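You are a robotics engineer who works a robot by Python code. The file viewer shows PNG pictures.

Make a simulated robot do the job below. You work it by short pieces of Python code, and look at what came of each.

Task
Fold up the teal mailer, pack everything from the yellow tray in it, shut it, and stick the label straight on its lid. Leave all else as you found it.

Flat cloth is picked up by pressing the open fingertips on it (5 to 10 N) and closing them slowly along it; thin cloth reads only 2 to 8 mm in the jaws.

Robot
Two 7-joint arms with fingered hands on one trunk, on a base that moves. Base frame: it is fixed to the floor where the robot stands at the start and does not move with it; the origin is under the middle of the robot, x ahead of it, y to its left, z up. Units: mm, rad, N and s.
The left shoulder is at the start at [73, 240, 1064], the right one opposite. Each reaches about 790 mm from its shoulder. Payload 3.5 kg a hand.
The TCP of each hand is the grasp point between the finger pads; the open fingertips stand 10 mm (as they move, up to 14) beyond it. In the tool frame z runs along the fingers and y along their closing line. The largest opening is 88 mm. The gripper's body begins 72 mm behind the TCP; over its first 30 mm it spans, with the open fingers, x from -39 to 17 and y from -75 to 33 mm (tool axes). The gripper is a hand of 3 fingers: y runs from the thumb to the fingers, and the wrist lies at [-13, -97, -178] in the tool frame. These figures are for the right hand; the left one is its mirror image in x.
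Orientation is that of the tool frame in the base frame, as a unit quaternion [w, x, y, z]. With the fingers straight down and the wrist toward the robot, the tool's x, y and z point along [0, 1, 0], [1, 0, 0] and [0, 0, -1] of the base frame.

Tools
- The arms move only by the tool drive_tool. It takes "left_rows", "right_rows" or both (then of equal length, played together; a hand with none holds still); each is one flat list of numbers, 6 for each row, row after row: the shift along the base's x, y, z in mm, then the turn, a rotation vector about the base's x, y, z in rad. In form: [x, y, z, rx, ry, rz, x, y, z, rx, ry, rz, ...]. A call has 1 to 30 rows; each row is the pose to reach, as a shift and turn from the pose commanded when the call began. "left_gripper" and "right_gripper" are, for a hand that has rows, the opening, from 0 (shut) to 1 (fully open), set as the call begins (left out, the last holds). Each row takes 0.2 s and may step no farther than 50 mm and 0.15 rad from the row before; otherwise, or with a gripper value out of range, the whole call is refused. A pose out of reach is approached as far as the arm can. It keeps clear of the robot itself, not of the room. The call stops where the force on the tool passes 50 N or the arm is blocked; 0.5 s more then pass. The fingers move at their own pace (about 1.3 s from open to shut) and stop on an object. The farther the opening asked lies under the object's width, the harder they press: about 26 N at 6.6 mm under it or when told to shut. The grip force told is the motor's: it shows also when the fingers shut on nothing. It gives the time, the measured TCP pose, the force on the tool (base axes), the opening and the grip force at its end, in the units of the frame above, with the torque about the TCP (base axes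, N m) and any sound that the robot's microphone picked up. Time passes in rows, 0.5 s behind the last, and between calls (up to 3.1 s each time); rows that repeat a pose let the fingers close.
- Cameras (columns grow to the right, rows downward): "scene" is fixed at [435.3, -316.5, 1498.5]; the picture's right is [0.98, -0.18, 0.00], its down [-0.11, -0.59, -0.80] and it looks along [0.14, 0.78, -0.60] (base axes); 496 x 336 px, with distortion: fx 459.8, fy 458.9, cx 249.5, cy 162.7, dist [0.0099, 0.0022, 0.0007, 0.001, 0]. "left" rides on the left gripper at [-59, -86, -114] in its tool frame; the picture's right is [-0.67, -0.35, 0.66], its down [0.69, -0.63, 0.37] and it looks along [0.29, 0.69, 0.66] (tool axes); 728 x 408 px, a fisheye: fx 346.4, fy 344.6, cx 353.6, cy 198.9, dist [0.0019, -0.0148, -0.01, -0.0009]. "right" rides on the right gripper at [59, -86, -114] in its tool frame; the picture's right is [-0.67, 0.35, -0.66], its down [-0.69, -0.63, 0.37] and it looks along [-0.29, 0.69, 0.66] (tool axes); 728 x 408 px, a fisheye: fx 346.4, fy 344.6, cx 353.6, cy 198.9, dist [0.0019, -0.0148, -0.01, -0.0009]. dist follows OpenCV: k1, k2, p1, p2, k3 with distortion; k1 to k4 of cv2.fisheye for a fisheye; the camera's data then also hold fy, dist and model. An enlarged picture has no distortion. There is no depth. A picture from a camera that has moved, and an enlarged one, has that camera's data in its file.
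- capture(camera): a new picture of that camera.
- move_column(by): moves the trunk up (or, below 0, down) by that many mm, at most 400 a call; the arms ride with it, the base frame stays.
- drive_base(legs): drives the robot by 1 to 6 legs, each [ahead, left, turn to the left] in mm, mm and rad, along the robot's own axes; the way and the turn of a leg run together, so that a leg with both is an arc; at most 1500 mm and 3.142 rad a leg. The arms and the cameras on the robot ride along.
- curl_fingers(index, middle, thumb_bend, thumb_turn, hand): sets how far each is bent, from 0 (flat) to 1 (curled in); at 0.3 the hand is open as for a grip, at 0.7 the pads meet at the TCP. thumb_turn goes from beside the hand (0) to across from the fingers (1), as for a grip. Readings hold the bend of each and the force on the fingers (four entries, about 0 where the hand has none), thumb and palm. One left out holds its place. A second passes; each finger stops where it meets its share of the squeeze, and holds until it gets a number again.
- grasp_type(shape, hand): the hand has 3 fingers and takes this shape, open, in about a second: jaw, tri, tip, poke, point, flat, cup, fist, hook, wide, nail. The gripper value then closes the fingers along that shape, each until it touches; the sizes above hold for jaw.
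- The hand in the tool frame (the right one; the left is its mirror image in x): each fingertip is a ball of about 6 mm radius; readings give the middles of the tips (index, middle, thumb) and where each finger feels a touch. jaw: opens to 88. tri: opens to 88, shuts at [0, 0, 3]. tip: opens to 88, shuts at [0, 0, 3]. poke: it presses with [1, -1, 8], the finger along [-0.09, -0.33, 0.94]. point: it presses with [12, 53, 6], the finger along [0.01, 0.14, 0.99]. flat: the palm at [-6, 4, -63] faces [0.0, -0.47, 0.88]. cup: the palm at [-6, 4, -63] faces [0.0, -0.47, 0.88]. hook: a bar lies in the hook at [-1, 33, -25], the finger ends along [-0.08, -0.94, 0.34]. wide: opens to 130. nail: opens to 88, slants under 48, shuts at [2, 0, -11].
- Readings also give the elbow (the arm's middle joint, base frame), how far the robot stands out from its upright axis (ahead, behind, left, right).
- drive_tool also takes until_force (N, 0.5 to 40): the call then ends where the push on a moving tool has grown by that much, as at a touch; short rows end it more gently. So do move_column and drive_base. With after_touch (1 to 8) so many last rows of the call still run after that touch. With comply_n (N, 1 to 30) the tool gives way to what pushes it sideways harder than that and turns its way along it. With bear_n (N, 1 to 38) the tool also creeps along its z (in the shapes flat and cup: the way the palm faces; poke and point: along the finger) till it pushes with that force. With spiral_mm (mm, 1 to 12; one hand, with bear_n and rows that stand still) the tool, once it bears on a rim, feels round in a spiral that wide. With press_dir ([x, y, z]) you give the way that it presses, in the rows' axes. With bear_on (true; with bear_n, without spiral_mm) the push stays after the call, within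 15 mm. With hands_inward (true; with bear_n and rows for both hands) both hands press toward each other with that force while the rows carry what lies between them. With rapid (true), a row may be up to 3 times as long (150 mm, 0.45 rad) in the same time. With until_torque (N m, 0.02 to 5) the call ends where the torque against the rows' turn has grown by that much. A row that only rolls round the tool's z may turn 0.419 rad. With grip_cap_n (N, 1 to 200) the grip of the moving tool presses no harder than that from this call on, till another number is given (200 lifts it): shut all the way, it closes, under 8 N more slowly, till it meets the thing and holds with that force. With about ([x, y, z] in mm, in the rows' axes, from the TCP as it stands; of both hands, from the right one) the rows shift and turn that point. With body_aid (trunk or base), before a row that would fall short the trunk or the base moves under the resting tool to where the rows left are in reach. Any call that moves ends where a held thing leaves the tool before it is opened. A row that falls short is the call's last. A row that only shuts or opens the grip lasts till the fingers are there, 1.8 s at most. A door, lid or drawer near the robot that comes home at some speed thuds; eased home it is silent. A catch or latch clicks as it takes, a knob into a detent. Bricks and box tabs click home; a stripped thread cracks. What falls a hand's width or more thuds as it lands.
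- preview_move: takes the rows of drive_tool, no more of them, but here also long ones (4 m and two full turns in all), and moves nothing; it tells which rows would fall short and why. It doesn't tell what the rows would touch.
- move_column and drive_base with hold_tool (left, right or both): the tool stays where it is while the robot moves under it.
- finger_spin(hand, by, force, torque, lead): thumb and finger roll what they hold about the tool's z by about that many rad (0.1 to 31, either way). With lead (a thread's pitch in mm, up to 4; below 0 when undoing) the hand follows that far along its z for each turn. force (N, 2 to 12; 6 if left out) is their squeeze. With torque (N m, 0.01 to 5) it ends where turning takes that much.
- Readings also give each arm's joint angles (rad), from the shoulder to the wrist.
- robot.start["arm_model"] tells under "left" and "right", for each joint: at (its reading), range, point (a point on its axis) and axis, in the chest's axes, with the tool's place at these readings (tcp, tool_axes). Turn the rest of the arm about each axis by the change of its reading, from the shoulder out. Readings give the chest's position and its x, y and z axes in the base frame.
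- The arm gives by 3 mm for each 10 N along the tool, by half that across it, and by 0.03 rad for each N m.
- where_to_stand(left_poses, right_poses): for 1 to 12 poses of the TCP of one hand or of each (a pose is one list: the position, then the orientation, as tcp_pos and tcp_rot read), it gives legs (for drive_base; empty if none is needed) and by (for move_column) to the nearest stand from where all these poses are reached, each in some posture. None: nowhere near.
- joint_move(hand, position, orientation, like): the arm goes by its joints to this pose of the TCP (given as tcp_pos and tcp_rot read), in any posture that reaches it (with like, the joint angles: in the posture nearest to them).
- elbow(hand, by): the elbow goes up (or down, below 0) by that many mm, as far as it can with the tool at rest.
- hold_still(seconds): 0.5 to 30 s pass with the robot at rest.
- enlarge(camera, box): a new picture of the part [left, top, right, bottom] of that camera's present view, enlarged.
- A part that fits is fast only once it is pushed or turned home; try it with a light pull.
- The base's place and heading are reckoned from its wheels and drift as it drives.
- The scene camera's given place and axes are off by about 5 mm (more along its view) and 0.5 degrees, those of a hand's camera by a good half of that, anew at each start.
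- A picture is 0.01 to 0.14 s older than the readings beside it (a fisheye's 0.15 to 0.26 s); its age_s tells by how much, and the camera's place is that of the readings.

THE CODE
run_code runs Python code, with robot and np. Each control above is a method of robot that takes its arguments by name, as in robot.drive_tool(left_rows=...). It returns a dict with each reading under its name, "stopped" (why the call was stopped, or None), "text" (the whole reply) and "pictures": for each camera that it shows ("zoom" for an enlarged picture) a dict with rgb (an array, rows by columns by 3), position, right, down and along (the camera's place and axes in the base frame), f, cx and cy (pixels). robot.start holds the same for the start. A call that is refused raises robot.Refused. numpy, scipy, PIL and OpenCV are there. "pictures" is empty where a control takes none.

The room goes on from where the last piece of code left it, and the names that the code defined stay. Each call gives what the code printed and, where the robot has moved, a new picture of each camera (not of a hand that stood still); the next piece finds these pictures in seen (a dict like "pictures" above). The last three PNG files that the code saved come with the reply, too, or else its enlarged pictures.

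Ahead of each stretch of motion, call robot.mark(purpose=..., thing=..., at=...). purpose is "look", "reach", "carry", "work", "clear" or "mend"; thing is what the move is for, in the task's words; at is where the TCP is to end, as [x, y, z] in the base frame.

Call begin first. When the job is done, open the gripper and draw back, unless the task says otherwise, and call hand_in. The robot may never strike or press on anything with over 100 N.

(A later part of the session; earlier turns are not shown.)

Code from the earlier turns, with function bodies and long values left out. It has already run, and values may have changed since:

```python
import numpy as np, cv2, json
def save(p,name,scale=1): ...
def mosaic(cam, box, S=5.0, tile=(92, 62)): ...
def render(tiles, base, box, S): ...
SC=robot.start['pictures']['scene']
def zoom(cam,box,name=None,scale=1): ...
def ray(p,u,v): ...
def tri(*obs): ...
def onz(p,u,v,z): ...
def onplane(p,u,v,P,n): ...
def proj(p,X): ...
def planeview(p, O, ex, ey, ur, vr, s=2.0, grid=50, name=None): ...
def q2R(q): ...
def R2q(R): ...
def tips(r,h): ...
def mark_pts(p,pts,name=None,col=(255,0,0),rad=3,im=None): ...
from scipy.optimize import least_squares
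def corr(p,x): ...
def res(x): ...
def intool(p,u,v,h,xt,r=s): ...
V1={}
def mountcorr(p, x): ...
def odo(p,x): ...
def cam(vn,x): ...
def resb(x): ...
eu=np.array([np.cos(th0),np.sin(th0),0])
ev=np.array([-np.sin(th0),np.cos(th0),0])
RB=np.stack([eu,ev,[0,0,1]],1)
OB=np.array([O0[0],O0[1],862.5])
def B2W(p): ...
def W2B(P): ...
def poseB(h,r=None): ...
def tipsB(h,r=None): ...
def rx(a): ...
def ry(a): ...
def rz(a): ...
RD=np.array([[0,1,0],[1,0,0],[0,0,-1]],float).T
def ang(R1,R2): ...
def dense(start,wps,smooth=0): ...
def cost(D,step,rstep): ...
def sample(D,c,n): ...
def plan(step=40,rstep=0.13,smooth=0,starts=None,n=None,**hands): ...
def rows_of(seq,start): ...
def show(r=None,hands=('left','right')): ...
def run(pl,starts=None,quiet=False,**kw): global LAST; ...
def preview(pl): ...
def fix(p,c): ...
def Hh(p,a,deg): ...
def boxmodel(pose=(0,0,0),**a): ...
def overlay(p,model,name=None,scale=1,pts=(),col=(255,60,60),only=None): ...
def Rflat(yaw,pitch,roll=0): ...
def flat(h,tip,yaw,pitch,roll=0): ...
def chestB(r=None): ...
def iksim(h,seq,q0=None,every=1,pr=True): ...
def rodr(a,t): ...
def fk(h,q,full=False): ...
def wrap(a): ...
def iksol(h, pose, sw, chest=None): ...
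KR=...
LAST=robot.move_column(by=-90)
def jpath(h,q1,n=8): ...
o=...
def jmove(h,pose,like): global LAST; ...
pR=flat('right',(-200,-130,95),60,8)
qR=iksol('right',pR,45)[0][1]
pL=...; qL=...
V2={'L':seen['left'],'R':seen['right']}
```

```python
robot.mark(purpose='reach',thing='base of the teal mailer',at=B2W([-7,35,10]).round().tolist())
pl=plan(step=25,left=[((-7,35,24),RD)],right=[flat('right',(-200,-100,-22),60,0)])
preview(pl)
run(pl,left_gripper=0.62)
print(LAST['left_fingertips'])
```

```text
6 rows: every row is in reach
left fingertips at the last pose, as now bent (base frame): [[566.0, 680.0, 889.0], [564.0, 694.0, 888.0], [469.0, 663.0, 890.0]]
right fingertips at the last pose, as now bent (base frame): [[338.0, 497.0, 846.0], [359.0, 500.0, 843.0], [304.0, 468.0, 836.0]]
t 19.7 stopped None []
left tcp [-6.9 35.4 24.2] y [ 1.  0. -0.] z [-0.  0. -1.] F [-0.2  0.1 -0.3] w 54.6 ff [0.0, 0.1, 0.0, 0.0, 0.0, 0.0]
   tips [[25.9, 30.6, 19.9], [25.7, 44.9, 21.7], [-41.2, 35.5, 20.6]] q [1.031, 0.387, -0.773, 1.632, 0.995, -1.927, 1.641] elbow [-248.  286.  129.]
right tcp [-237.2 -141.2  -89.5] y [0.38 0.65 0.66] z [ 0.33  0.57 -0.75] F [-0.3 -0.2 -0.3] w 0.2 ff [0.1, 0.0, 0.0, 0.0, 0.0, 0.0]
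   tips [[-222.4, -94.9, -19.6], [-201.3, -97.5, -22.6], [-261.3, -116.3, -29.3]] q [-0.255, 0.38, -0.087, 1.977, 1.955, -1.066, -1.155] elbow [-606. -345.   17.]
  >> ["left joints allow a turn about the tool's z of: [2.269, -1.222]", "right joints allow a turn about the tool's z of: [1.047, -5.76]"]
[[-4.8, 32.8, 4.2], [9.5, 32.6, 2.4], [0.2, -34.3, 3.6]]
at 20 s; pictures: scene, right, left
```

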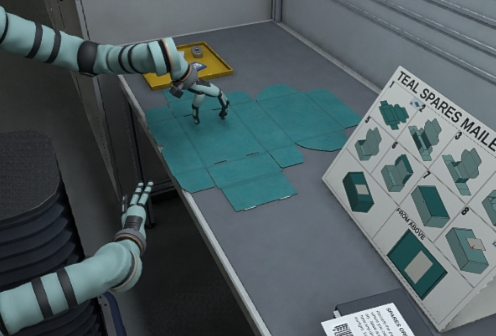

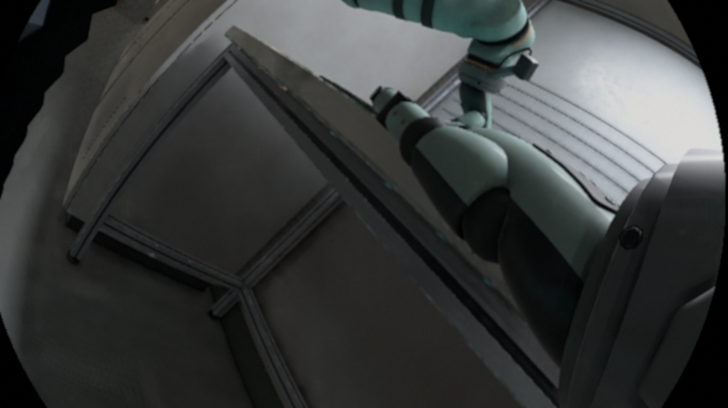

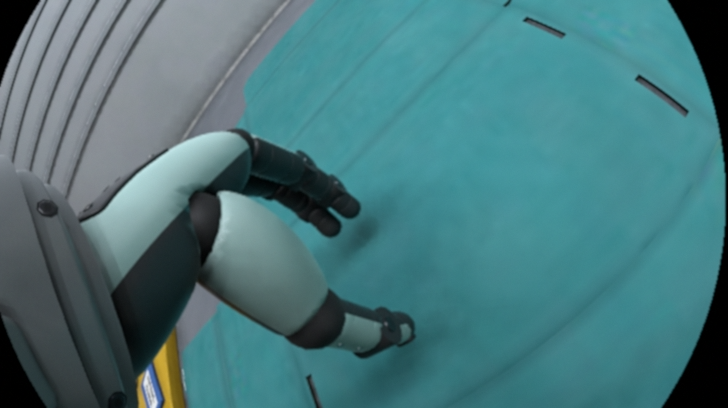

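```python
robot.mark(purpose='work',thing='base of the teal mailer',at=B2W([-7,35,7]).round().tolist())
pl=plan(step=3,left=[((-7,35,0),RD)])
run(pl,until_force=4)
print(LAST['left_fingertips'],LAST['left_ft_torque'])
```

```text
t 22.0 stopped stopped in row 9 (left hand): the force on the tool changed by as much as was asked; the commanded pose now lies on the row's line, as far along as the tool got []
left tcp [-7.2 35.4  7.4] y [1. 0. 0.] z [ 0.  0. -1.] F [0.7 0.1 1.6] w 53.2 ff [0.0, 1.4, 0.0, 0.1, 0.1, 0.0]
   tips [[25.6, 29.5, 4.4], [25.4, 45.0, 5.0], [-41.2, 36.1, 5.5]] q [1.011, 0.382, -0.796, 1.611, 0.946, -1.871, 1.623] elbow [-253.  288.  120.]
  >> ['left_touch: [-, [7.1, 33.1, 10.5], -]', "left joints allow a turn about the tool's z of: [2.269, -1.396]", "stopped in row 9 (left hand): the force on the tool changed by as much as was asked; the commanded pose now lies on the row's line, as far along as the tool got"]
[[-6.0, 32.8, 3.0], [9.5, 32.6, 2.4], [0.7, -34.0, 1.8]] [0.0, -0.01, 0.03]
at 22 s; pictures: scene, left
```

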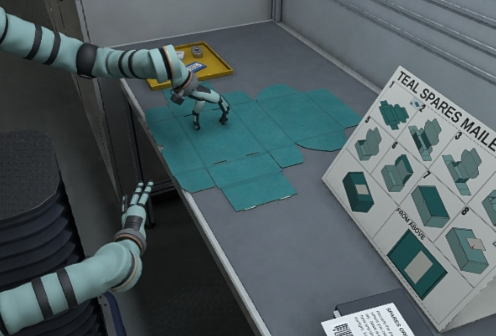

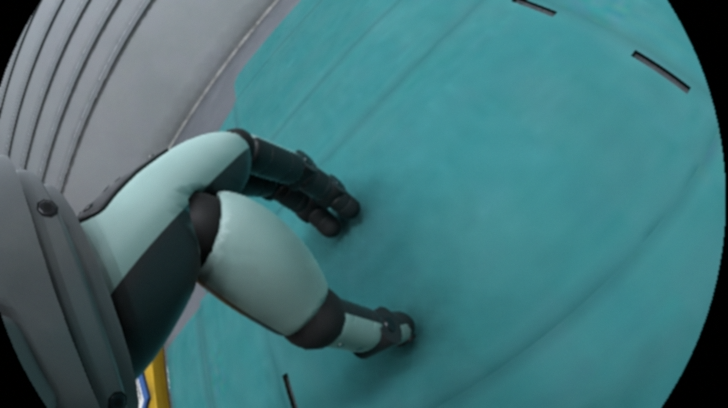

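```python
OB[2]=862.2
p,R=poseB('left')
robot.mark(purpose='work',thing='teal mailer',at=B2W(p+[-38,-6,0]).round().tolist())
seq=[(p,R)]*4+[(p+np.array([-38,-6,0])*t,R) for t in (0.08,0.25,0.5,0.75,0.92,1.0)]
run({'left':seq},bear_n=7)
print(LAST['left_fingertips'],LAST['left_ft_torque'])
def scene(box=[105,40,385,225],S=4.5):
    T=mosaic('scene',box);return fix(render(T,SC,box,S),'scene')
M=scene();overlay(M,boxmodel((-38,-6,0)),'z1.png')
```

```text
t 24.5 stopped None []
left tcp [-45.4  29.7   9. ] y [1. 0. 0.] z [ 0.  0. -1.] F [2.8 0.3 6.7] w 49.3 ff [0.6, 1.7, 0.1, 0.0, 5.1, 0.1]
   tips [[-13.3, 24.4, 6.3], [-12.8, 39.2, 6.7], [-73.4, 29.7, 5.3]] q [0.942, 0.372, -0.798, 1.758, 0.963, -2.014, 1.731] elbow [-267.  286.  105.]
  >> ['left_touch: [[-8.0, 34.3, 10.1], [7.2, 33.8, 9.5], [-3.4, -30.7, 10.1]]', "left joints allow a turn about the tool's z of: [2.793, -1.047]"]
[[-5.3, 32.1, 2.7], [9.5, 32.6, 2.4], [0.1, -28.0, 3.7]] [-0.01, 0.02, -0.01]
at 24 s; pictures: scene, left, z1.png
```

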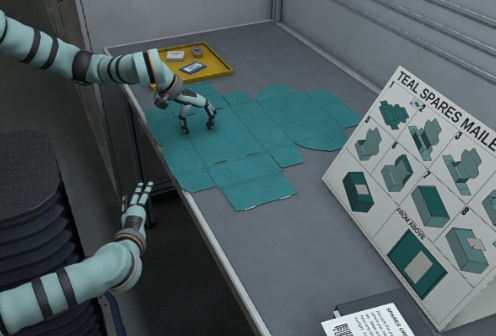

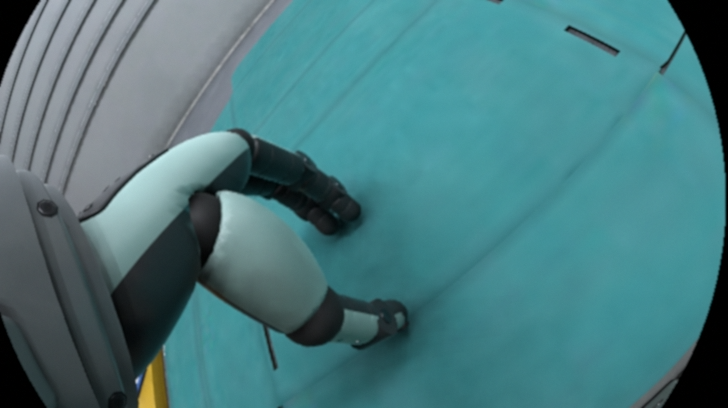

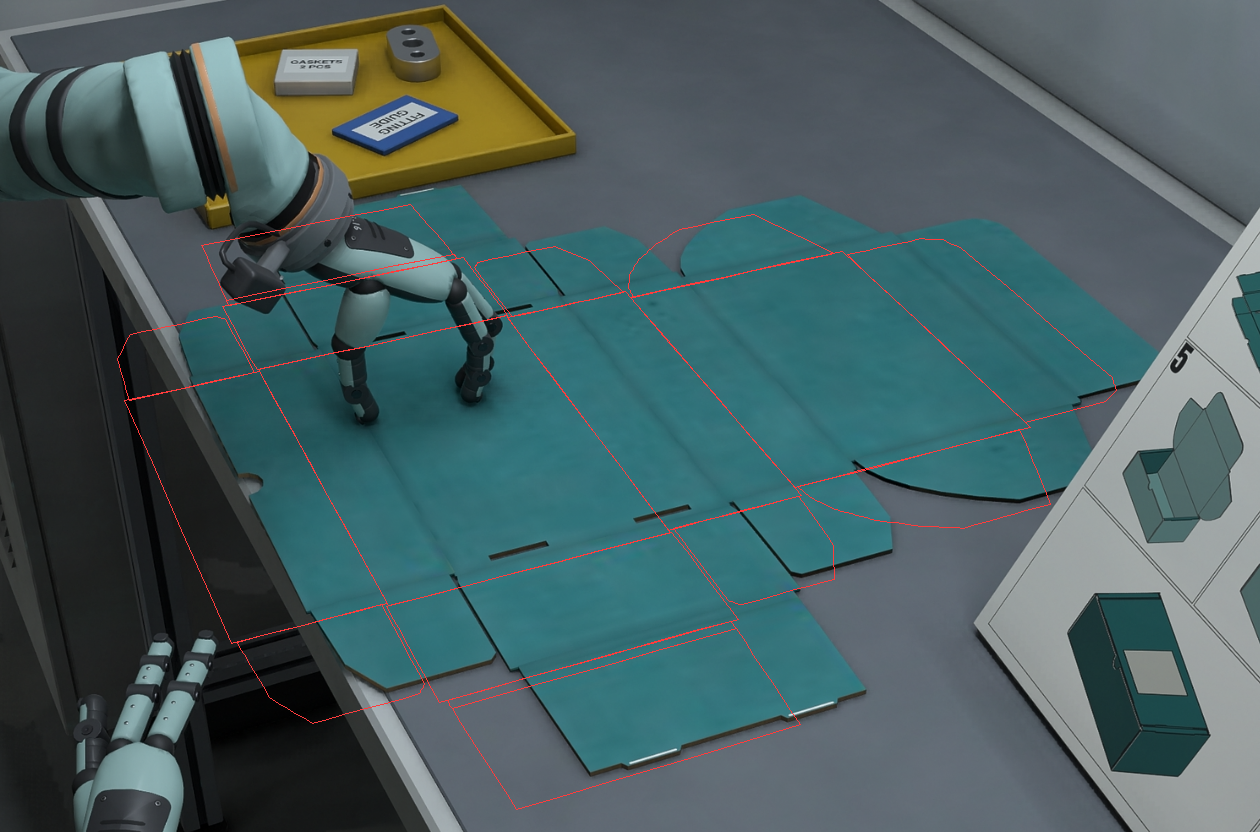

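```python
robot.mark(purpose='mend',thing='base of the teal mailer',at=B2W([-12,15,22]).round().tolist())
pl=plan(step=15,smooth=8,left=[((-45,29,22),RD),((-14,15,24),ry(6)@RD)])
run(pl,quiet=True)
LAST=robot.curl_fingers(hand='left',index=0.17,middle=0.17,thumb_bend=0.5);show(hands=['left']);print(LAST['left_fingertips'],LAST['left_bend'])
z=zoom('scene',[165,85,245,145]);overlay(fix(z,'scene'),boxmodel(),'z1.png',2,pts=tipsB('left'))
```

```text
t 26.8 stopped None [('left_mean force', [-0.16, 0.07, -0.03]), ('right_mean force', [0.08, 0.13, 0.22])]
left tcp [-15.3  15.1  23.1] y [ 0.99 -0.01 -0.1 ] z [-0.1  -0.01 -0.99] F [ 0.2 -0.6 -0.3] w 78.0 ff [0.1, 0.1, 0.1, 0.1, 0.1, 0.1]
   tips [[49.3, 6.9, 21.7], [52.5, 24.6, 16.8], [-43.2, 14.8, 22.7]] q [1.058, 0.305, -0.738, 1.545, 1.08, -1.997, 1.639] elbow [-243.  261.  129.]
  >> ['left_mean force: [-0.16, 0.07, -0.03]', 'right_mean force: [0.08, 0.13, 0.22]']
[[-7.7, 64.5, -5.2], [10.0, 68.1, -0.8], [-0.4, -27.7, 3.3]] [0.18, 0.17, 0.56, 0.98]
at 27 s; pictures: scene, left, z1.png
```

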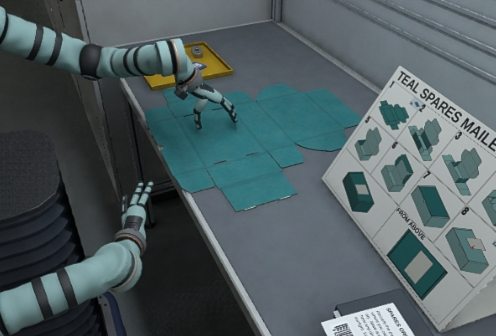

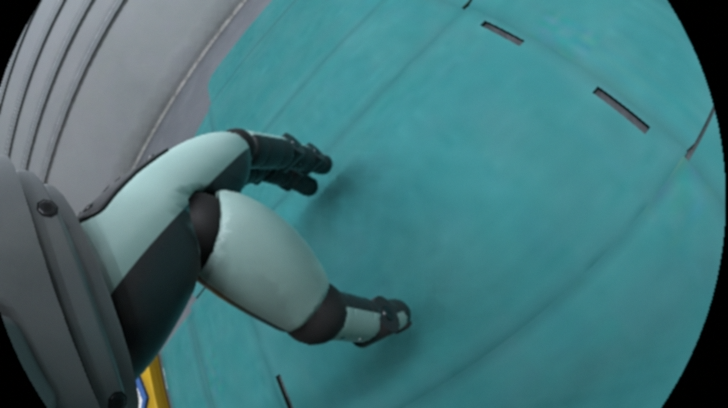

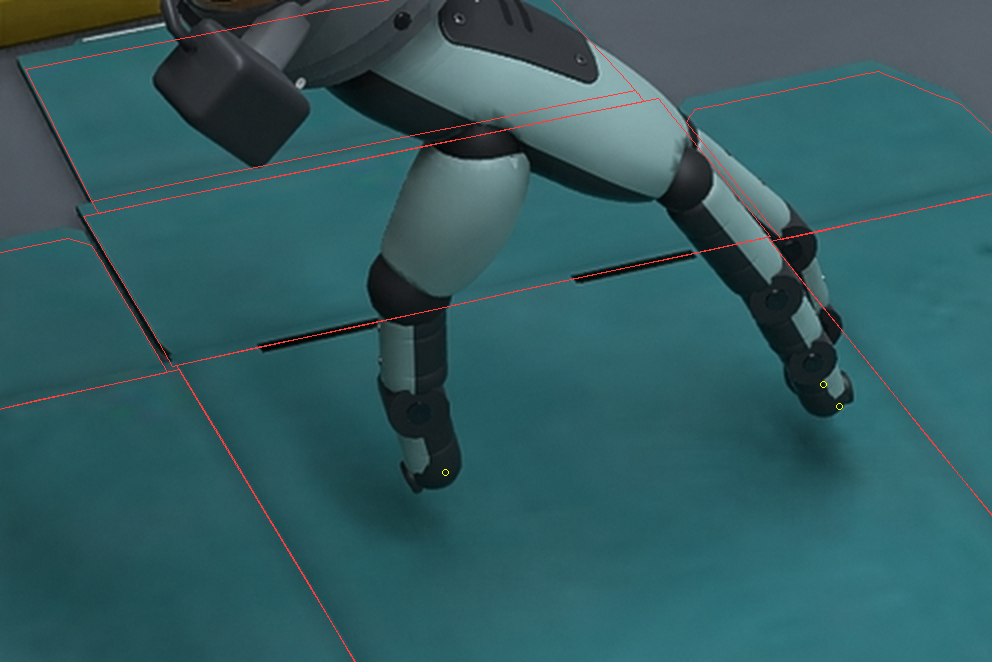

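```python
LAST=robot.curl_fingers(hand='left',middle=0.10);print(LAST['left_fingertips'],tipsB('left').round(1))
t=np.array(LAST['left_fingertips'])
best=None
for pit in np.arange(3,12,0.25):
    for rol in np.arange(-6,8,0.5):
        R=rx(rol)@ry(pit)@RD;z=(t@R.T)[:,2]
        c=(z[0]-z[1])**2+(z[2]-z[0]-4.0)**2+0.01*rol**2
        if best is None or c<best[0]:best=(c,pit,rol,R)
print(best[:3]);RH=best[3];tt=t@RH.T
pH=np.array([-44-tt[2,0],12,6.5-min(tt[0,2],tt[1,2])]);print(pH,(pH+tt).round(1))
robot.mark(purpose='work',thing='teal mailer',at=B2W(pH+[-38,-6,0]).round().tolist())
run(plan(step=6,left=[(pH+[0,0,1],RH)]))
p,R=poseB('left')
run({'left':[(p,R)]*5+[(p+np.array([-38,-6,0])*t,R) for t in (0.06,0.2,0.4,0.6,0.8,0.94,1.0)]},bear_n=5)
print(LAST['left_fingertips'],LAST['left_ft_torque'])
M=scene();overlay(M,boxmodel((-38,-6,0)),'z1.png')
```

```text
[[-6.1, 63.8, -6.3], [9.2, 76.6, -5.8], [-0.6, -28.4, 4.1]] [[ 48.6   8.6  22.8]
 [ 61.4  23.8  20.9]
 [-44.1  14.6  22. ]]
(np.float64(0.6996580405030859), np.float64(8.5), np.float64(7.5))
[-15.3059  12.      10.8373] [[ 48.7   6.4   6.9]
 [ 61.3  21.9   6.5]
 [-44.   11.4  10.9]]
t 28.6 stopped None []
left tcp [-13.9  11.3  11.2] y [ 0.99  0.02 -0.14] z [-0.14  0.14 -0.98] F [-0.5  0.2 -0.6] w 78.3 ff [0.0, 0.1, 0.0, 0.0, 0.0, 0.1]
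   tips [[50.2, 5.5, 7.4], [62.8, 20.9, 7.1], [-42.6, 10.8, 11.2]] q [1.117, 0.236, -0.784, 1.41, 1.1, -2.103, 1.653] elbow [-236.  234.  138.]
  >> ["left joints allow a turn about the tool's z of: [1.92, -1.222]"]
t 31.5 stopped None []
left tcp [-52.9   7.5   9.3] y [ 0.99  0.02 -0.14] z [-0.14  0.13 -0.98] F [ 0.6 -0.4  1.1] w 83.7 ff [0.0, 1.1, 0.1, 0.0, 0.0, 0.0]
   tips [[16.6, 0.6, 8.1], [25.2, 17.1, 6.2], [-81.6, 6.9, 9.2]] q [1.037, 0.223, -0.787, 1.569, 1.14, -2.265, 1.796] elbow [-250.  239.  119.]
  >> ['left_touch: [-, [8.7, 78.9, -1.8], -]', "left joints allow a turn about the tool's z of: [2.269, -0.698]"]
[[-6.9, 68.9, -9.7], [9.2, 78.0, -6.8], [-0.6, -28.4, 4.1]] [0.03, -0.09, 0.01]
at 31 s; pictures: scene, left, z1.png
```

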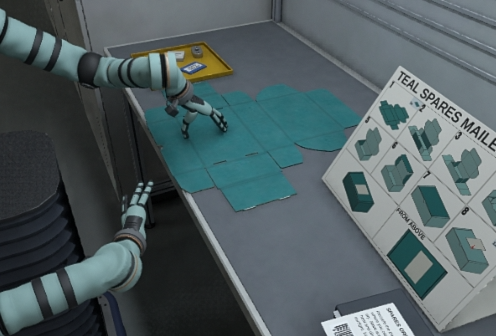

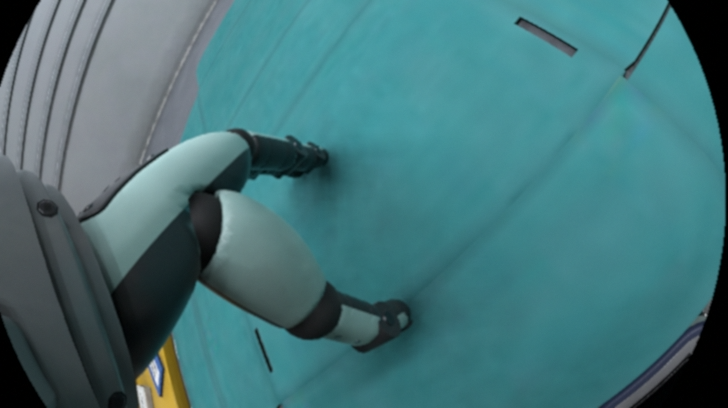

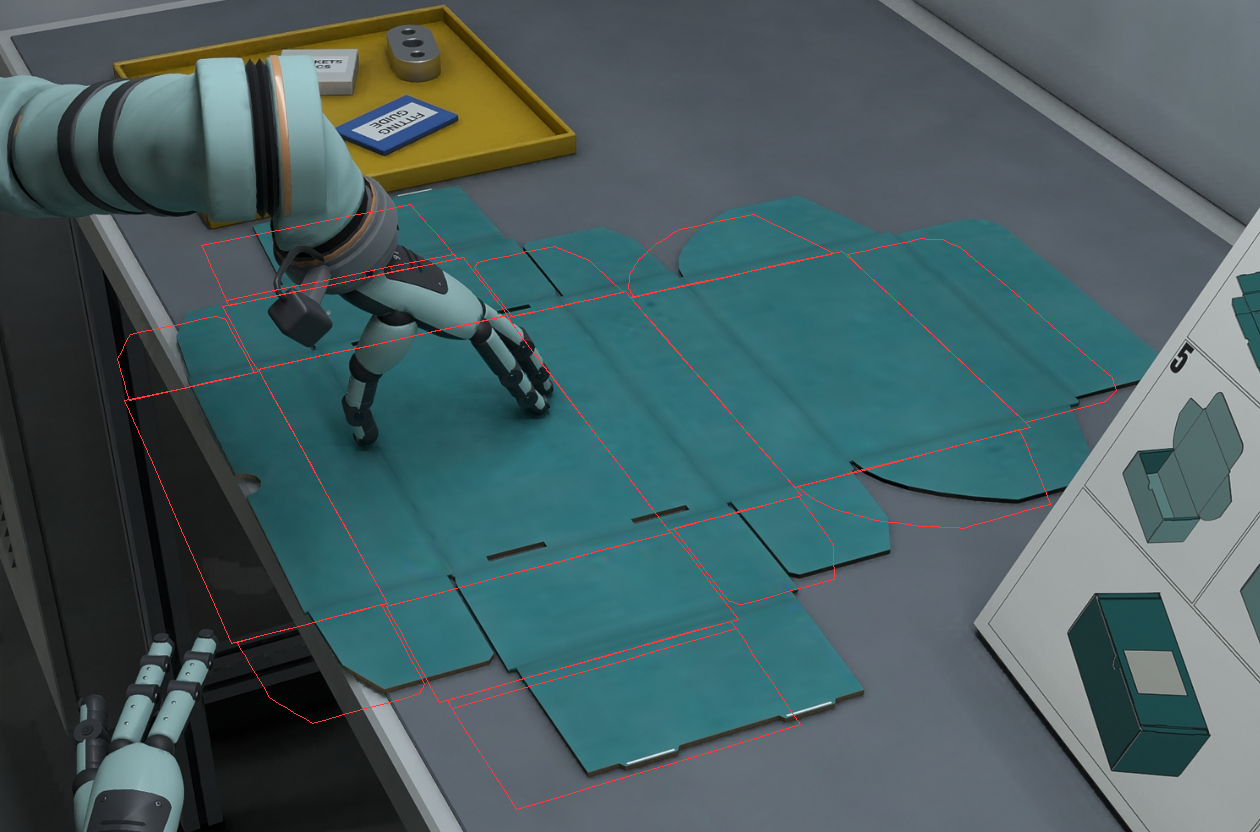

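```python
z=zoom('right',[380,110,600,330]);Zr=fix(z,'right');print(W2B(Zr['position']))
overlay(Zr,boxmodel((-1.5,0,0)),'z1.png',1.5,only=['F','EFr'])
z=fix(zoom('scene',[150,140,230,210]),'scene');Zs=z
planeview(Zs,B2W([0,0,0]),-ev,eu,(0,220),(-180,-120),6,10,'z2.png')
planeview(fix(V1['Rb2'],'right'),B2W([0,0,0]),-ev,eu,(-100,260),(-180,-120),4,10,'z3.png')
```

```text
[-356.4375 -236.2296  -60.6469]
at 31 s; pictures: z1.png, z2.png, z3.png
```

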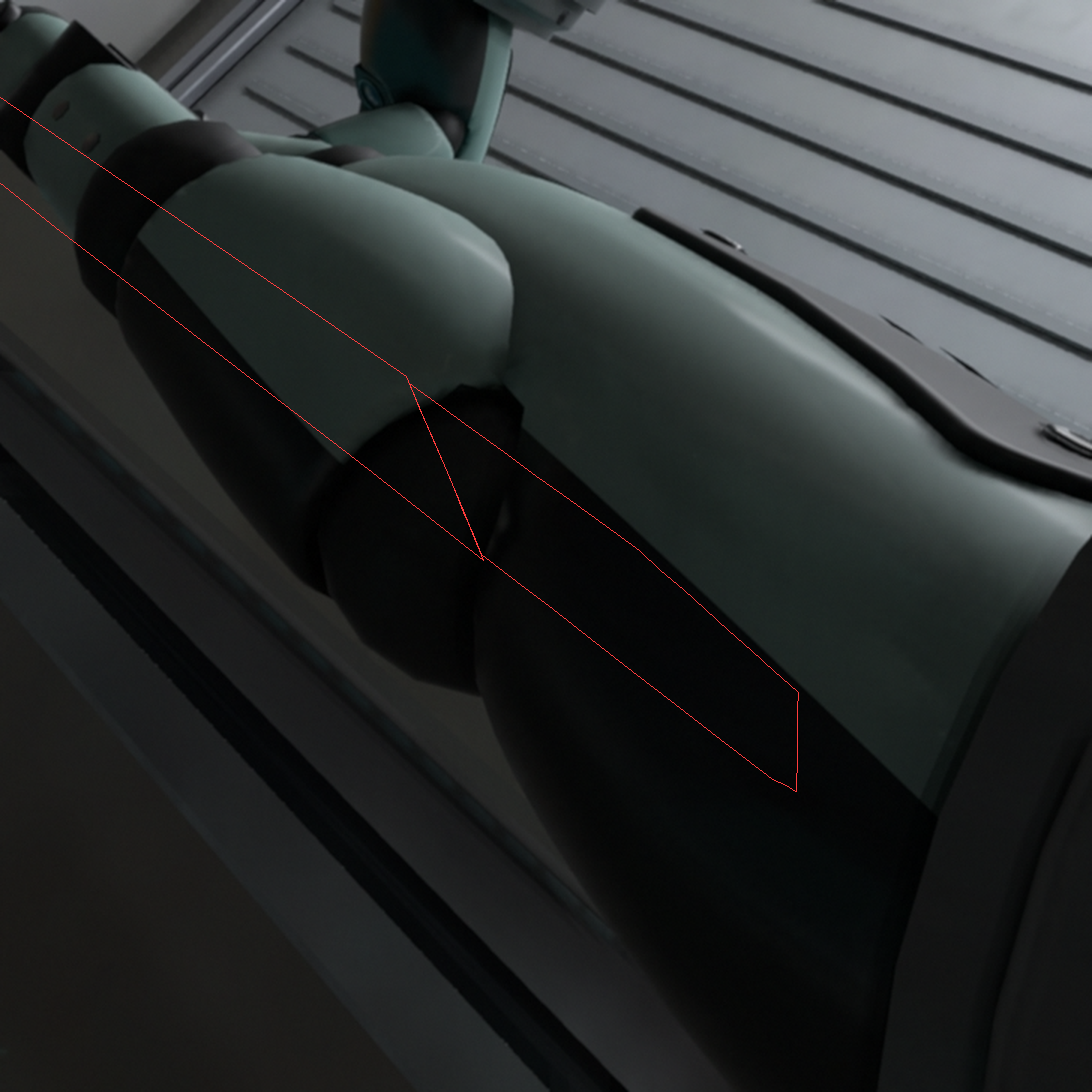

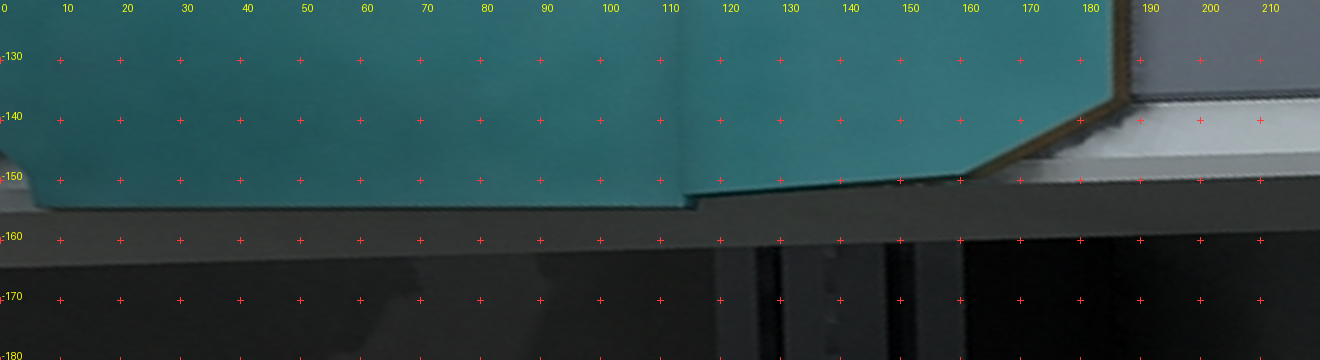

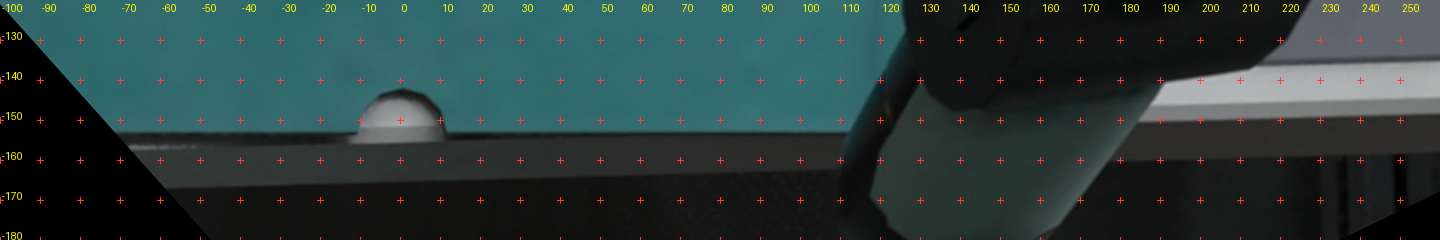

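```python
t=np.array(LAST['left_fingertips']);RH=rx(3)@ry(6.5)@RD;tt=t@RH.T
pH=np.array([-24-tt[2,0],22,7.5-tt[2,2]]);print((pH+tt).round(1))
p,R=poseB('left')
robot.mark(purpose='reach',thing='front wall of the teal mailer',at=B2W(flat('right',(-165,-100,-16),48,0)[0]).round().tolist())
pl=plan(step=14,smooth=6,left=[(p+[3,0,8],R),(pH+[-3,0,8],RH),(pH+[0,0,0.5],RH)],right=[flat('right',(-168,-100,-16),48,0)])
preview(pl);run(pl)
p,R=poseB('left');run({'left':[(p,R)]*5},bear_n=6,bear_on=True)
run(plan(step=2,right=[flat('right',(-152,-100,-16),48,0)]),until_force=1.5);show(hands=['left'])
```

```text
[[ 74.2  15.    9.9]
 [ 82.9  31.3   6.8]
 [-24.   21.4   7.5]]
5 rows: every row is in reach
left fingertips at the last pose, as now bent (base frame): [[603.0, 671.0, 870.0], [608.0, 690.0, 868.0], [506.0, 655.0, 870.0]]
right fingertips at the last pose, as now bent (base frame): [[371.0, 507.0, 847.0], [391.0, 505.0, 844.0], [331.0, 485.0, 837.0]]
t 33.1 stopped None []
left tcp [ 5.4 19.4 10.5] y [ 0.99  0.01 -0.12] z [-0.12  0.06 -0.99] F [-0.5  0.9  0.6] w 79.3 ff [0.1, 0.0, 0.1, 0.1, 0.0, 0.0]
   tips [[70.2, 12.8, 8.0], [82.5, 27.7, 7.2], [-23.3, 18.4, 10.5]] q [1.096, 0.274, -0.75, 1.4, 1.038, -1.948, 1.559] elbow [-240.  248.  137.]
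right tcp [-211.9 -135.8  -85. ] y [0.5  0.56 0.66] z [ 0.44  0.49 -0.75] F [-0.1  0.3 -0.6] w 0.2 ff [0.0, 0.0, 0.1, 0.1, 0.1, 0.0]
   tips [[-188.4, -93.7, -14.8], [-167.7, -99.3, -19.2], [-230.8, -106.5, -24.9]] q [-0.29, 0.253, -0.086, 2.026, 1.716, -0.885, -1.11] elbow [-618. -310.    8.]
  >> ["left joints allow a turn about the tool's z of: [1.745, -1.222]", "right joints allow a turn about the tool's z of: [0.698, -5.934]"]
t 34.6 stopped None [('left_mean force', [-0.22, 0.4, 4.2]), ('right_mean force', [-0.12, -0.1, 0.03])]
left tcp [ 5.8 21.1  6.7] y [ 0.99  0.01 -0.1 ] z [-0.1   0.05 -0.99] F [ 2.4 -0.   7.3] w 79.5 ff [4.7, 2.3, 0.1, 0.0, 0.1, 0.0]
   tips [[69.3, 13.8, 4.4], [82.9, 29.7, 4.7], [-24.6, 23.2, 8.3]] q [1.089, 0.278, -0.757, 1.407, 1.016, -1.929, 1.559] elbow [-240.  249.  135.]
  >> ['left_mean force: [-0.22, 0.4, 4.2]', 'left_still pressing with: 6', 'left_touch: [[-7.2, 63.8, -1.2], [7.6, 77.7, -1.6], -]', 'right_mean force: [-0.12, -0.1, 0.03]', "left joints allow a turn about the tool's z of: [1.745, -1.222]"]
t 36.7 stopped stopped in row 8 (right hand): the force on the tool changed by as much as was asked; the commanded pose now lies on the row's line, as far along as the tool got []
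right tcp [-200.2 -135.7  -84.6] y [0.5  0.56 0.66] z [ 0.44  0.49 -0.75] F [ 0.1 -0.1 -0.2] w 0.2 ff [0.0, 0.2, 0.0, 0.0, 0.1, 0.1]
   tips [[-176.7, -93.5, -14.4], [-155.0, -99.2, -16.6], [-219.1, -106.3, -24.5]] q [-0.248, 0.258, -0.086, 2.002, 1.705, -0.88, -1.087] elbow [-608. -311.    5.]
  >> ['left_still pressing with: 6', 'left_touch: [[-6.8, 63.5, -1.5], -, -]', "right joints allow a turn about the tool's z of: [0.698, -5.934]", "stopped in row 8 (right hand): the force on the tool changed by as much as was asked; the commanded pose now lies on the row's line, as far along as the tool got"]
t 36.7 stopped stopped in row 8 (right hand): the force on the tool changed by as much as was asked; the commanded pose now lies on the row's line, as far along as the tool got []
left tcp [ 5.3 21.1  6.4] y [ 0.99  0.01 -0.11] z [-0.11  0.05 -0.99] F [0.3 1.2 5.5] w 79.6 ff [5.8, 0.1, 0.0, 0.0, 0.0, 0.1]
   tips [[69.2, 13.5, 4.4], [85.3, 30.1, 7.0], [-25.2, 21.0, 7.5]] q [1.087, 0.278, -0.757, 1.407, 1.018, -1.929, 1.559] elbow [-240.  249.  135.]
  >> ['left_still pressing with: 6', 'left_touch: [[-6.8, 63.5, -1.5], -, -]', "right joints allow a turn about the tool's z of: [0.698, -5.934]", "stopped in row 8 (right hand): the force on the tool changed by as much as was asked; the commanded pose now lies on the row's line, as far along as the tool got"]
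at 37 s; pictures: scene, right, left
```

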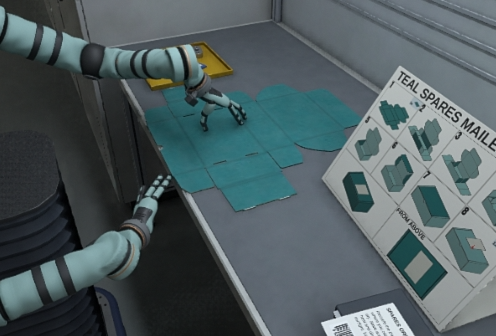

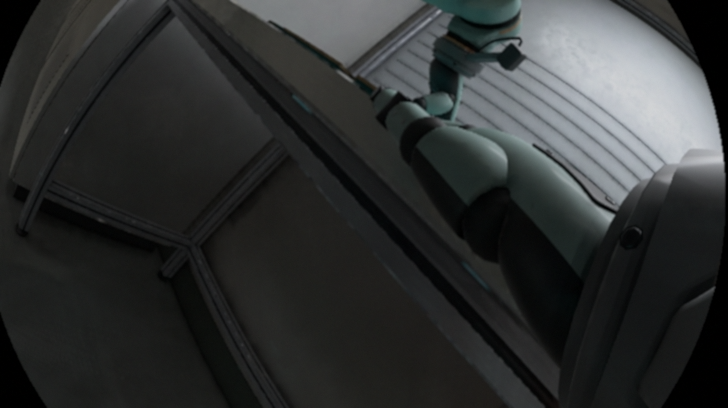

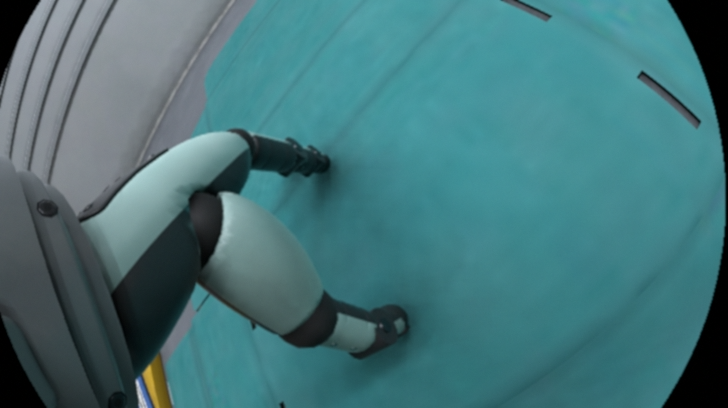

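```python
p,R=poseB('right')
robot.mark(purpose='work',thing='front wall of the teal mailer',at=B2W(p+[4,0,32]).round().tolist())
run(plan(step=4,right=[(p+[-0.2,0,20],R),(p+[1,0,26],R),(p+[4,0,32],R)]))
show(hands=['left'])
M=scene([125,90,285,220],6);overlay(M,boxmodel((-1.5,0,0),F=15),'z1.png')
```

```text
t 39.1 stopped None []
right tcp [-197.3 -136.8  -53.4] y [0.5  0.56 0.66] z [ 0.44  0.49 -0.75] F [-1.2 -0.6 -3.5] w 0.2 ff [0.1, 3.8, 0.2, 0.0, 0.0, 0.0]
   tips [[-173.8, -94.4, 16.7], [-155.6, -101.3, 19.8], [-216.2, -107.3, 6.7]] q [-0.237, 0.302, -0.087, 2.103, 1.618, -0.874, -0.923] elbow [-601. -323.    9.]
  >> ['left_still pressing with: 6', 'left_touch: [[-8.1, 62.9, 0.3], -, [-4.1, -31.9, 9.3]]', 'right_touch: [-, [-11.7, 94.0, -20.5], -]', "right joints allow a turn about the tool's z of: [0.698, -5.76]"]
t 39.1 stopped None []
left tcp [ 4.1 21.   9.5] y [ 0.99  0.01 -0.12] z [-0.12  0.05 -0.99] F [0.9 0.1 8.1] w 77.4 ff [1.3, 0.0, 0.0, 0.0, 7.2, 0.0]
   tips [[67.1, 14.3, 6.4], [82.9, 30.5, 7.4], [-25.2, 21.0, 11.8]] q [1.094, 0.274, -0.749, 1.398, 1.037, -1.944, 1.557] elbow [-241.  248.  140.]
  >> ['left_still pressing with: 6', 'left_touch: [[-8.1, 62.9, 0.3], -, [-4.1, -31.9, 9.3]]', 'right_touch: [-, [-11.7, 94.0, -20.5], -]', "right joints allow a turn about the tool's z of: [0.698, -5.76]"]
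at 39 s; pictures: scene, right, z1.png
```

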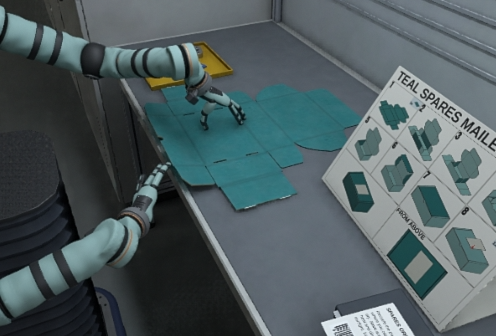

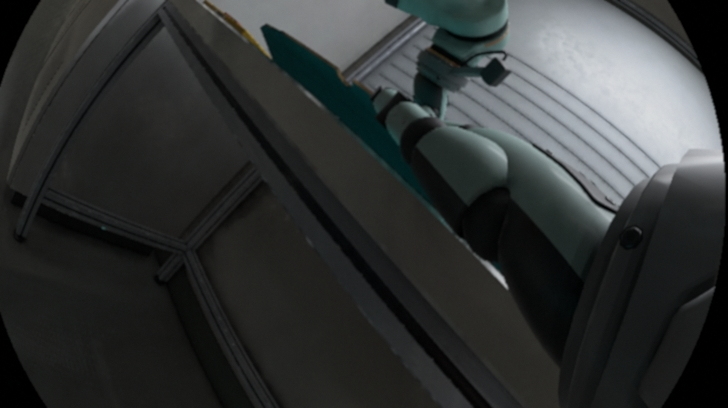

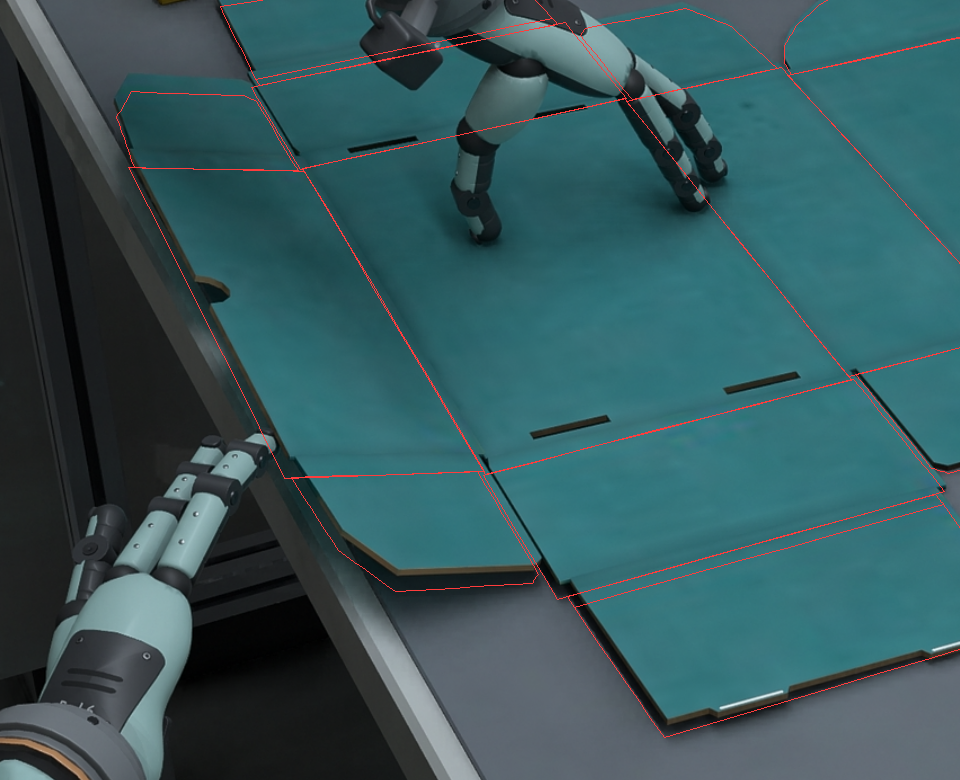

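```python
p,R=poseB('left');run({'left':[(p,R)]*3},bear_n=13,bear_on=True)
def fw(phi,rho,v,u0=-77.5,d=9.5):
    a=np.radians(phi);return (u0-rho*np.cos(a)-d*np.sin(a),v,-1.5+rho*np.sin(a)-d*np.cos(a))
wps=[flat('right',fw(24,70,-97),48,0),flat('right',fw(32,66,-94),48,0)]+[flat('right',fw(a,66,-92),48,(a-32)*0.15) for a in range(42,113,10)]
robot.mark(purpose='work',thing='front wall of the teal mailer',at=B2W(wps[-1][0]).round().tolist())
pl=plan(step=8,right=wps);pl['right']+=[pl['right'][-1]]*3
run(pl);show(hands=['left'])
M=scene([125,70,285,220],6);overlay(M,boxmodel((-1.5,0,0),F=112),'z1.png')
```

```text
t 40.2 stopped None [('left_mean force', [0.48, 0.23, 9.32]), ('right_mean force', [-1.76, -2.11, -3.56])]
left tcp [ 5.1 20.8  6.3] y [ 0.99  0.   -0.11] z [-0.11  0.05 -0.99] F [ 0.2  0.1 11.3] w 78.9 ff [1.0, 3.7, 0.0, 0.0, 6.1, 0.0]
   tips [[70.2, 12.8, 4.0], [83.5, 30.2, 3.8], [-23.3, 20.7, 8.6]] q [1.093, 0.274, -0.752, 1.398, 1.028, -1.934, 1.553] elbow [-239.  248.  134.]
  >> ['left_mean force: [0.48, 0.23, 9.32]', 'left_still pressing with: 13', 'left_touch: [[-6.3, 66.2, -1.5], [8.7, 78.6, -1.9], [-3.1, -30.6, 8.5]]', 'right_mean force: [-1.76, -2.11, -3.56]', 'right_touch: [-, [-12.7, 92.3, -18.8], -]', "left joints allow a turn about the tool's z of: [1.745, -1.222]"]
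t 44.3 stopped None [('left_mean force', [2.47, -0.45, 11.91]), ('right_mean force', [-2.23, -0.69, 1.43])]
right tcp [-112.7 -135.6   12. ] y [0.58 0.65 0.5 ] z [ 0.33  0.37 -0.87] F [-0.9 -0.4  2.7] w 0.2 ff [0.0, 3.3, 0.0, 0.1, 0.0, 0.0]
   tips [[-80.5, -83.7, 71.5], [-59.2, -90.1, 73.2], [-123.7, -97.6, 69.2]] q [0.159, 0.412, -0.086, 2.112, 1.319, -1.166, -0.197] elbow [-472. -353.    9.]
  >> ['left_mean force: [2.47, -0.45, 11.91]', 'left_still pressing with: 13', 'left_touch: [[-6.7, 68.0, -2.4], [9.1, 78.4, -2.5], [-3.7, -29.5, 8.7]]', 'right_mean force: [-2.23, -0.69, 1.43]', 'right_touch: [-, [-11.8, 94.4, -17.1], -]', "right joints allow a turn about the tool's z of: [0.873, -5.585]"]
t 44.3 stopped None [('left_mean force', [2.47, -0.45, 11.91]), ('right_mean force', [-2.23, -0.69, 1.43])]
left tcp [ 4.2 21.9  5.8] y [ 0.99  0.01 -0.11] z [-0.11  0.05 -0.99] F [ 1.7 -0.6 12.1] w 80.3 ff [0.5, 4.6, 0.0, 0.0, 6.9, 0.0]
   tips [[71.7, 15.3, 5.0], [82.6, 31.8, 3.8], [-23.6, 20.7, 8.2]] q [1.087, 0.276, -0.757, 1.403, 1.016, -1.927, 1.555] elbow [-244.  249.  135.]
  >> ['left_mean force: [2.47, -0.45, 11.91]', 'left_still pressing with: 13', 'left_touch: [[-6.7, 68.0, -2.4], [9.1, 78.4, -2.5], [-3.7, -29.5, 8.7]]', 'right_mean force: [-2.23, -0.69, 1.43]', 'right_touch: [-, [-11.8, 94.4, -17.1], -]', "right joints allow a turn about the tool's z of: [0.873, -5.585]"]
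at 44 s; pictures: scene, right, left, z1.png
```

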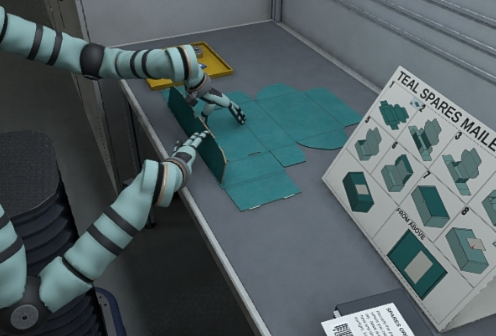

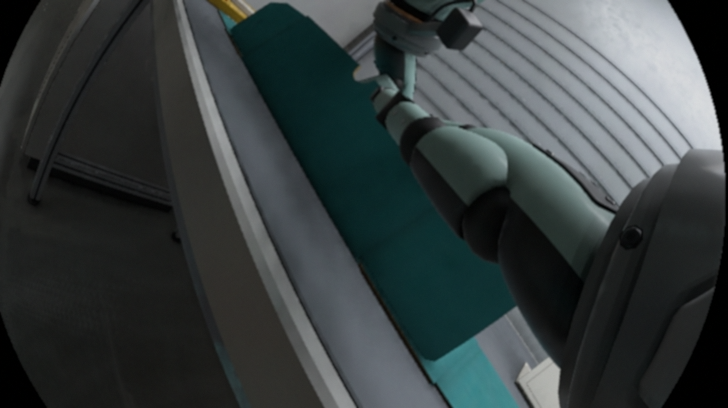

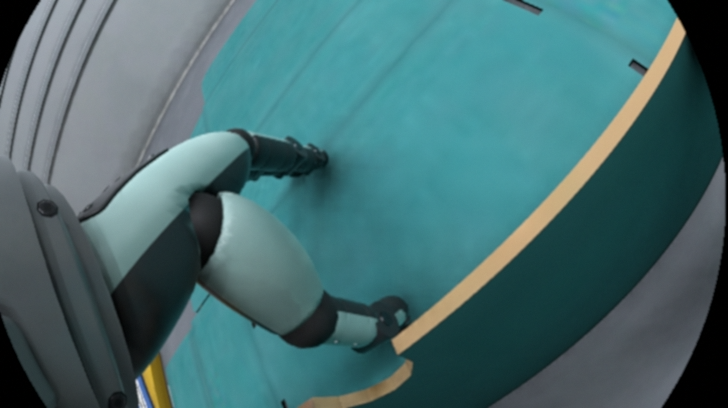

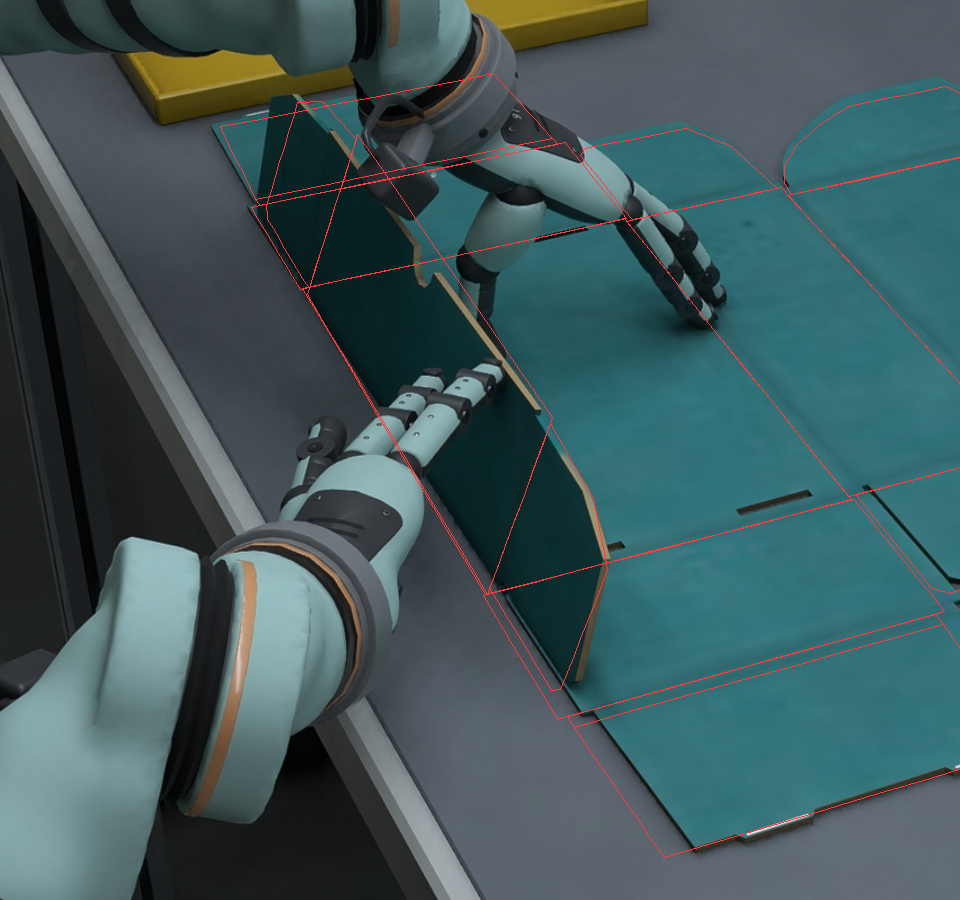

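```python
def fitbox(obsl,free,base,pose0,prior=None,pr=True):
    # obsl: (picture, panel, vertex index, u, v)
    def mk(x):
        a=dict(base);a.update({k:x[3+i] for i,k in enumerate(free)});return x[:3],a
    def rs(x):
        po,a=mk(x);m=boxmodel(po,**a)
        return np.concatenate([proj(p,B2W(m[n][i]))-np.array([u,v]) for p,n,i,u,v in obsl]+[(x[:3]-np.array(pose0))*(prior or 0.01)])
    o=least_squares(rs,np.r_[pose0,[base.get(k,0) for k in free]]);po,a=mk(o.x)
    if pr: print('pose',po.round(1),{k:round(float(v),1) for k,v in a.items()},'res',rs(o.x)[:-3].round(0))
    return po,a
fitbox([(M,'Ir',3,694,848),(M,'Il',3,212,127),(M,'base',1,866,486),(M,'F',3,541,409),(M,'F',2,335,131),(M,'L',1,790,186)],['F'],dict(F=103),(0,0,0))
robot.mark(purpose='clear',thing='front wall of the teal mailer',at=B2W(flat('right',(-118,-80,54),48,10)[0]).round().tolist())
run(plan(step=12,right=[flat('right',(-85,-86,64),48,12),flat('right',(-120,-78,54),48,10)]))
M=scene([125,70,285,220],6);overlay(M,None,'z1.png')
```

```text
pose [3.4 2.7 1.4] {'F': 103.0} res [ 2. -2.  4. -0. -2.  3.  0.  0. -0. -2. -4.  2.]
t 46.0 stopped None []
right tcp [-174.5 -123.4   -1.5] y [0.57 0.62 0.53] z [ 0.36  0.4  -0.85] F [-4.5 -3.2  6.1] w 0.2 ff [0.1, 6.9, 0.0, 0.0, 0.0, 0.0]
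   tips [[-143.0, -73.9, 60.3], [-125.6, -79.0, 60.9], [-186.4, -87.0, 56.6]] q [-0.058, 0.354, -0.119, 2.269, 1.243, -1.089, -0.276] elbow [-542. -339.    6.]
  >> ['left_still pressing with: 13', 'left_touch: [[-6.3, 66.5, -1.9], [9.2, 77.8, -2.7], [-5.2, -30.4, 9.6]]', 'right_touch: [-, [-8.7, 95.1, -16.1], -]', "right joints allow a turn about the tool's z of: [0.698, -5.76]"]
at 46 s; pictures: scene, right, z1.png
```

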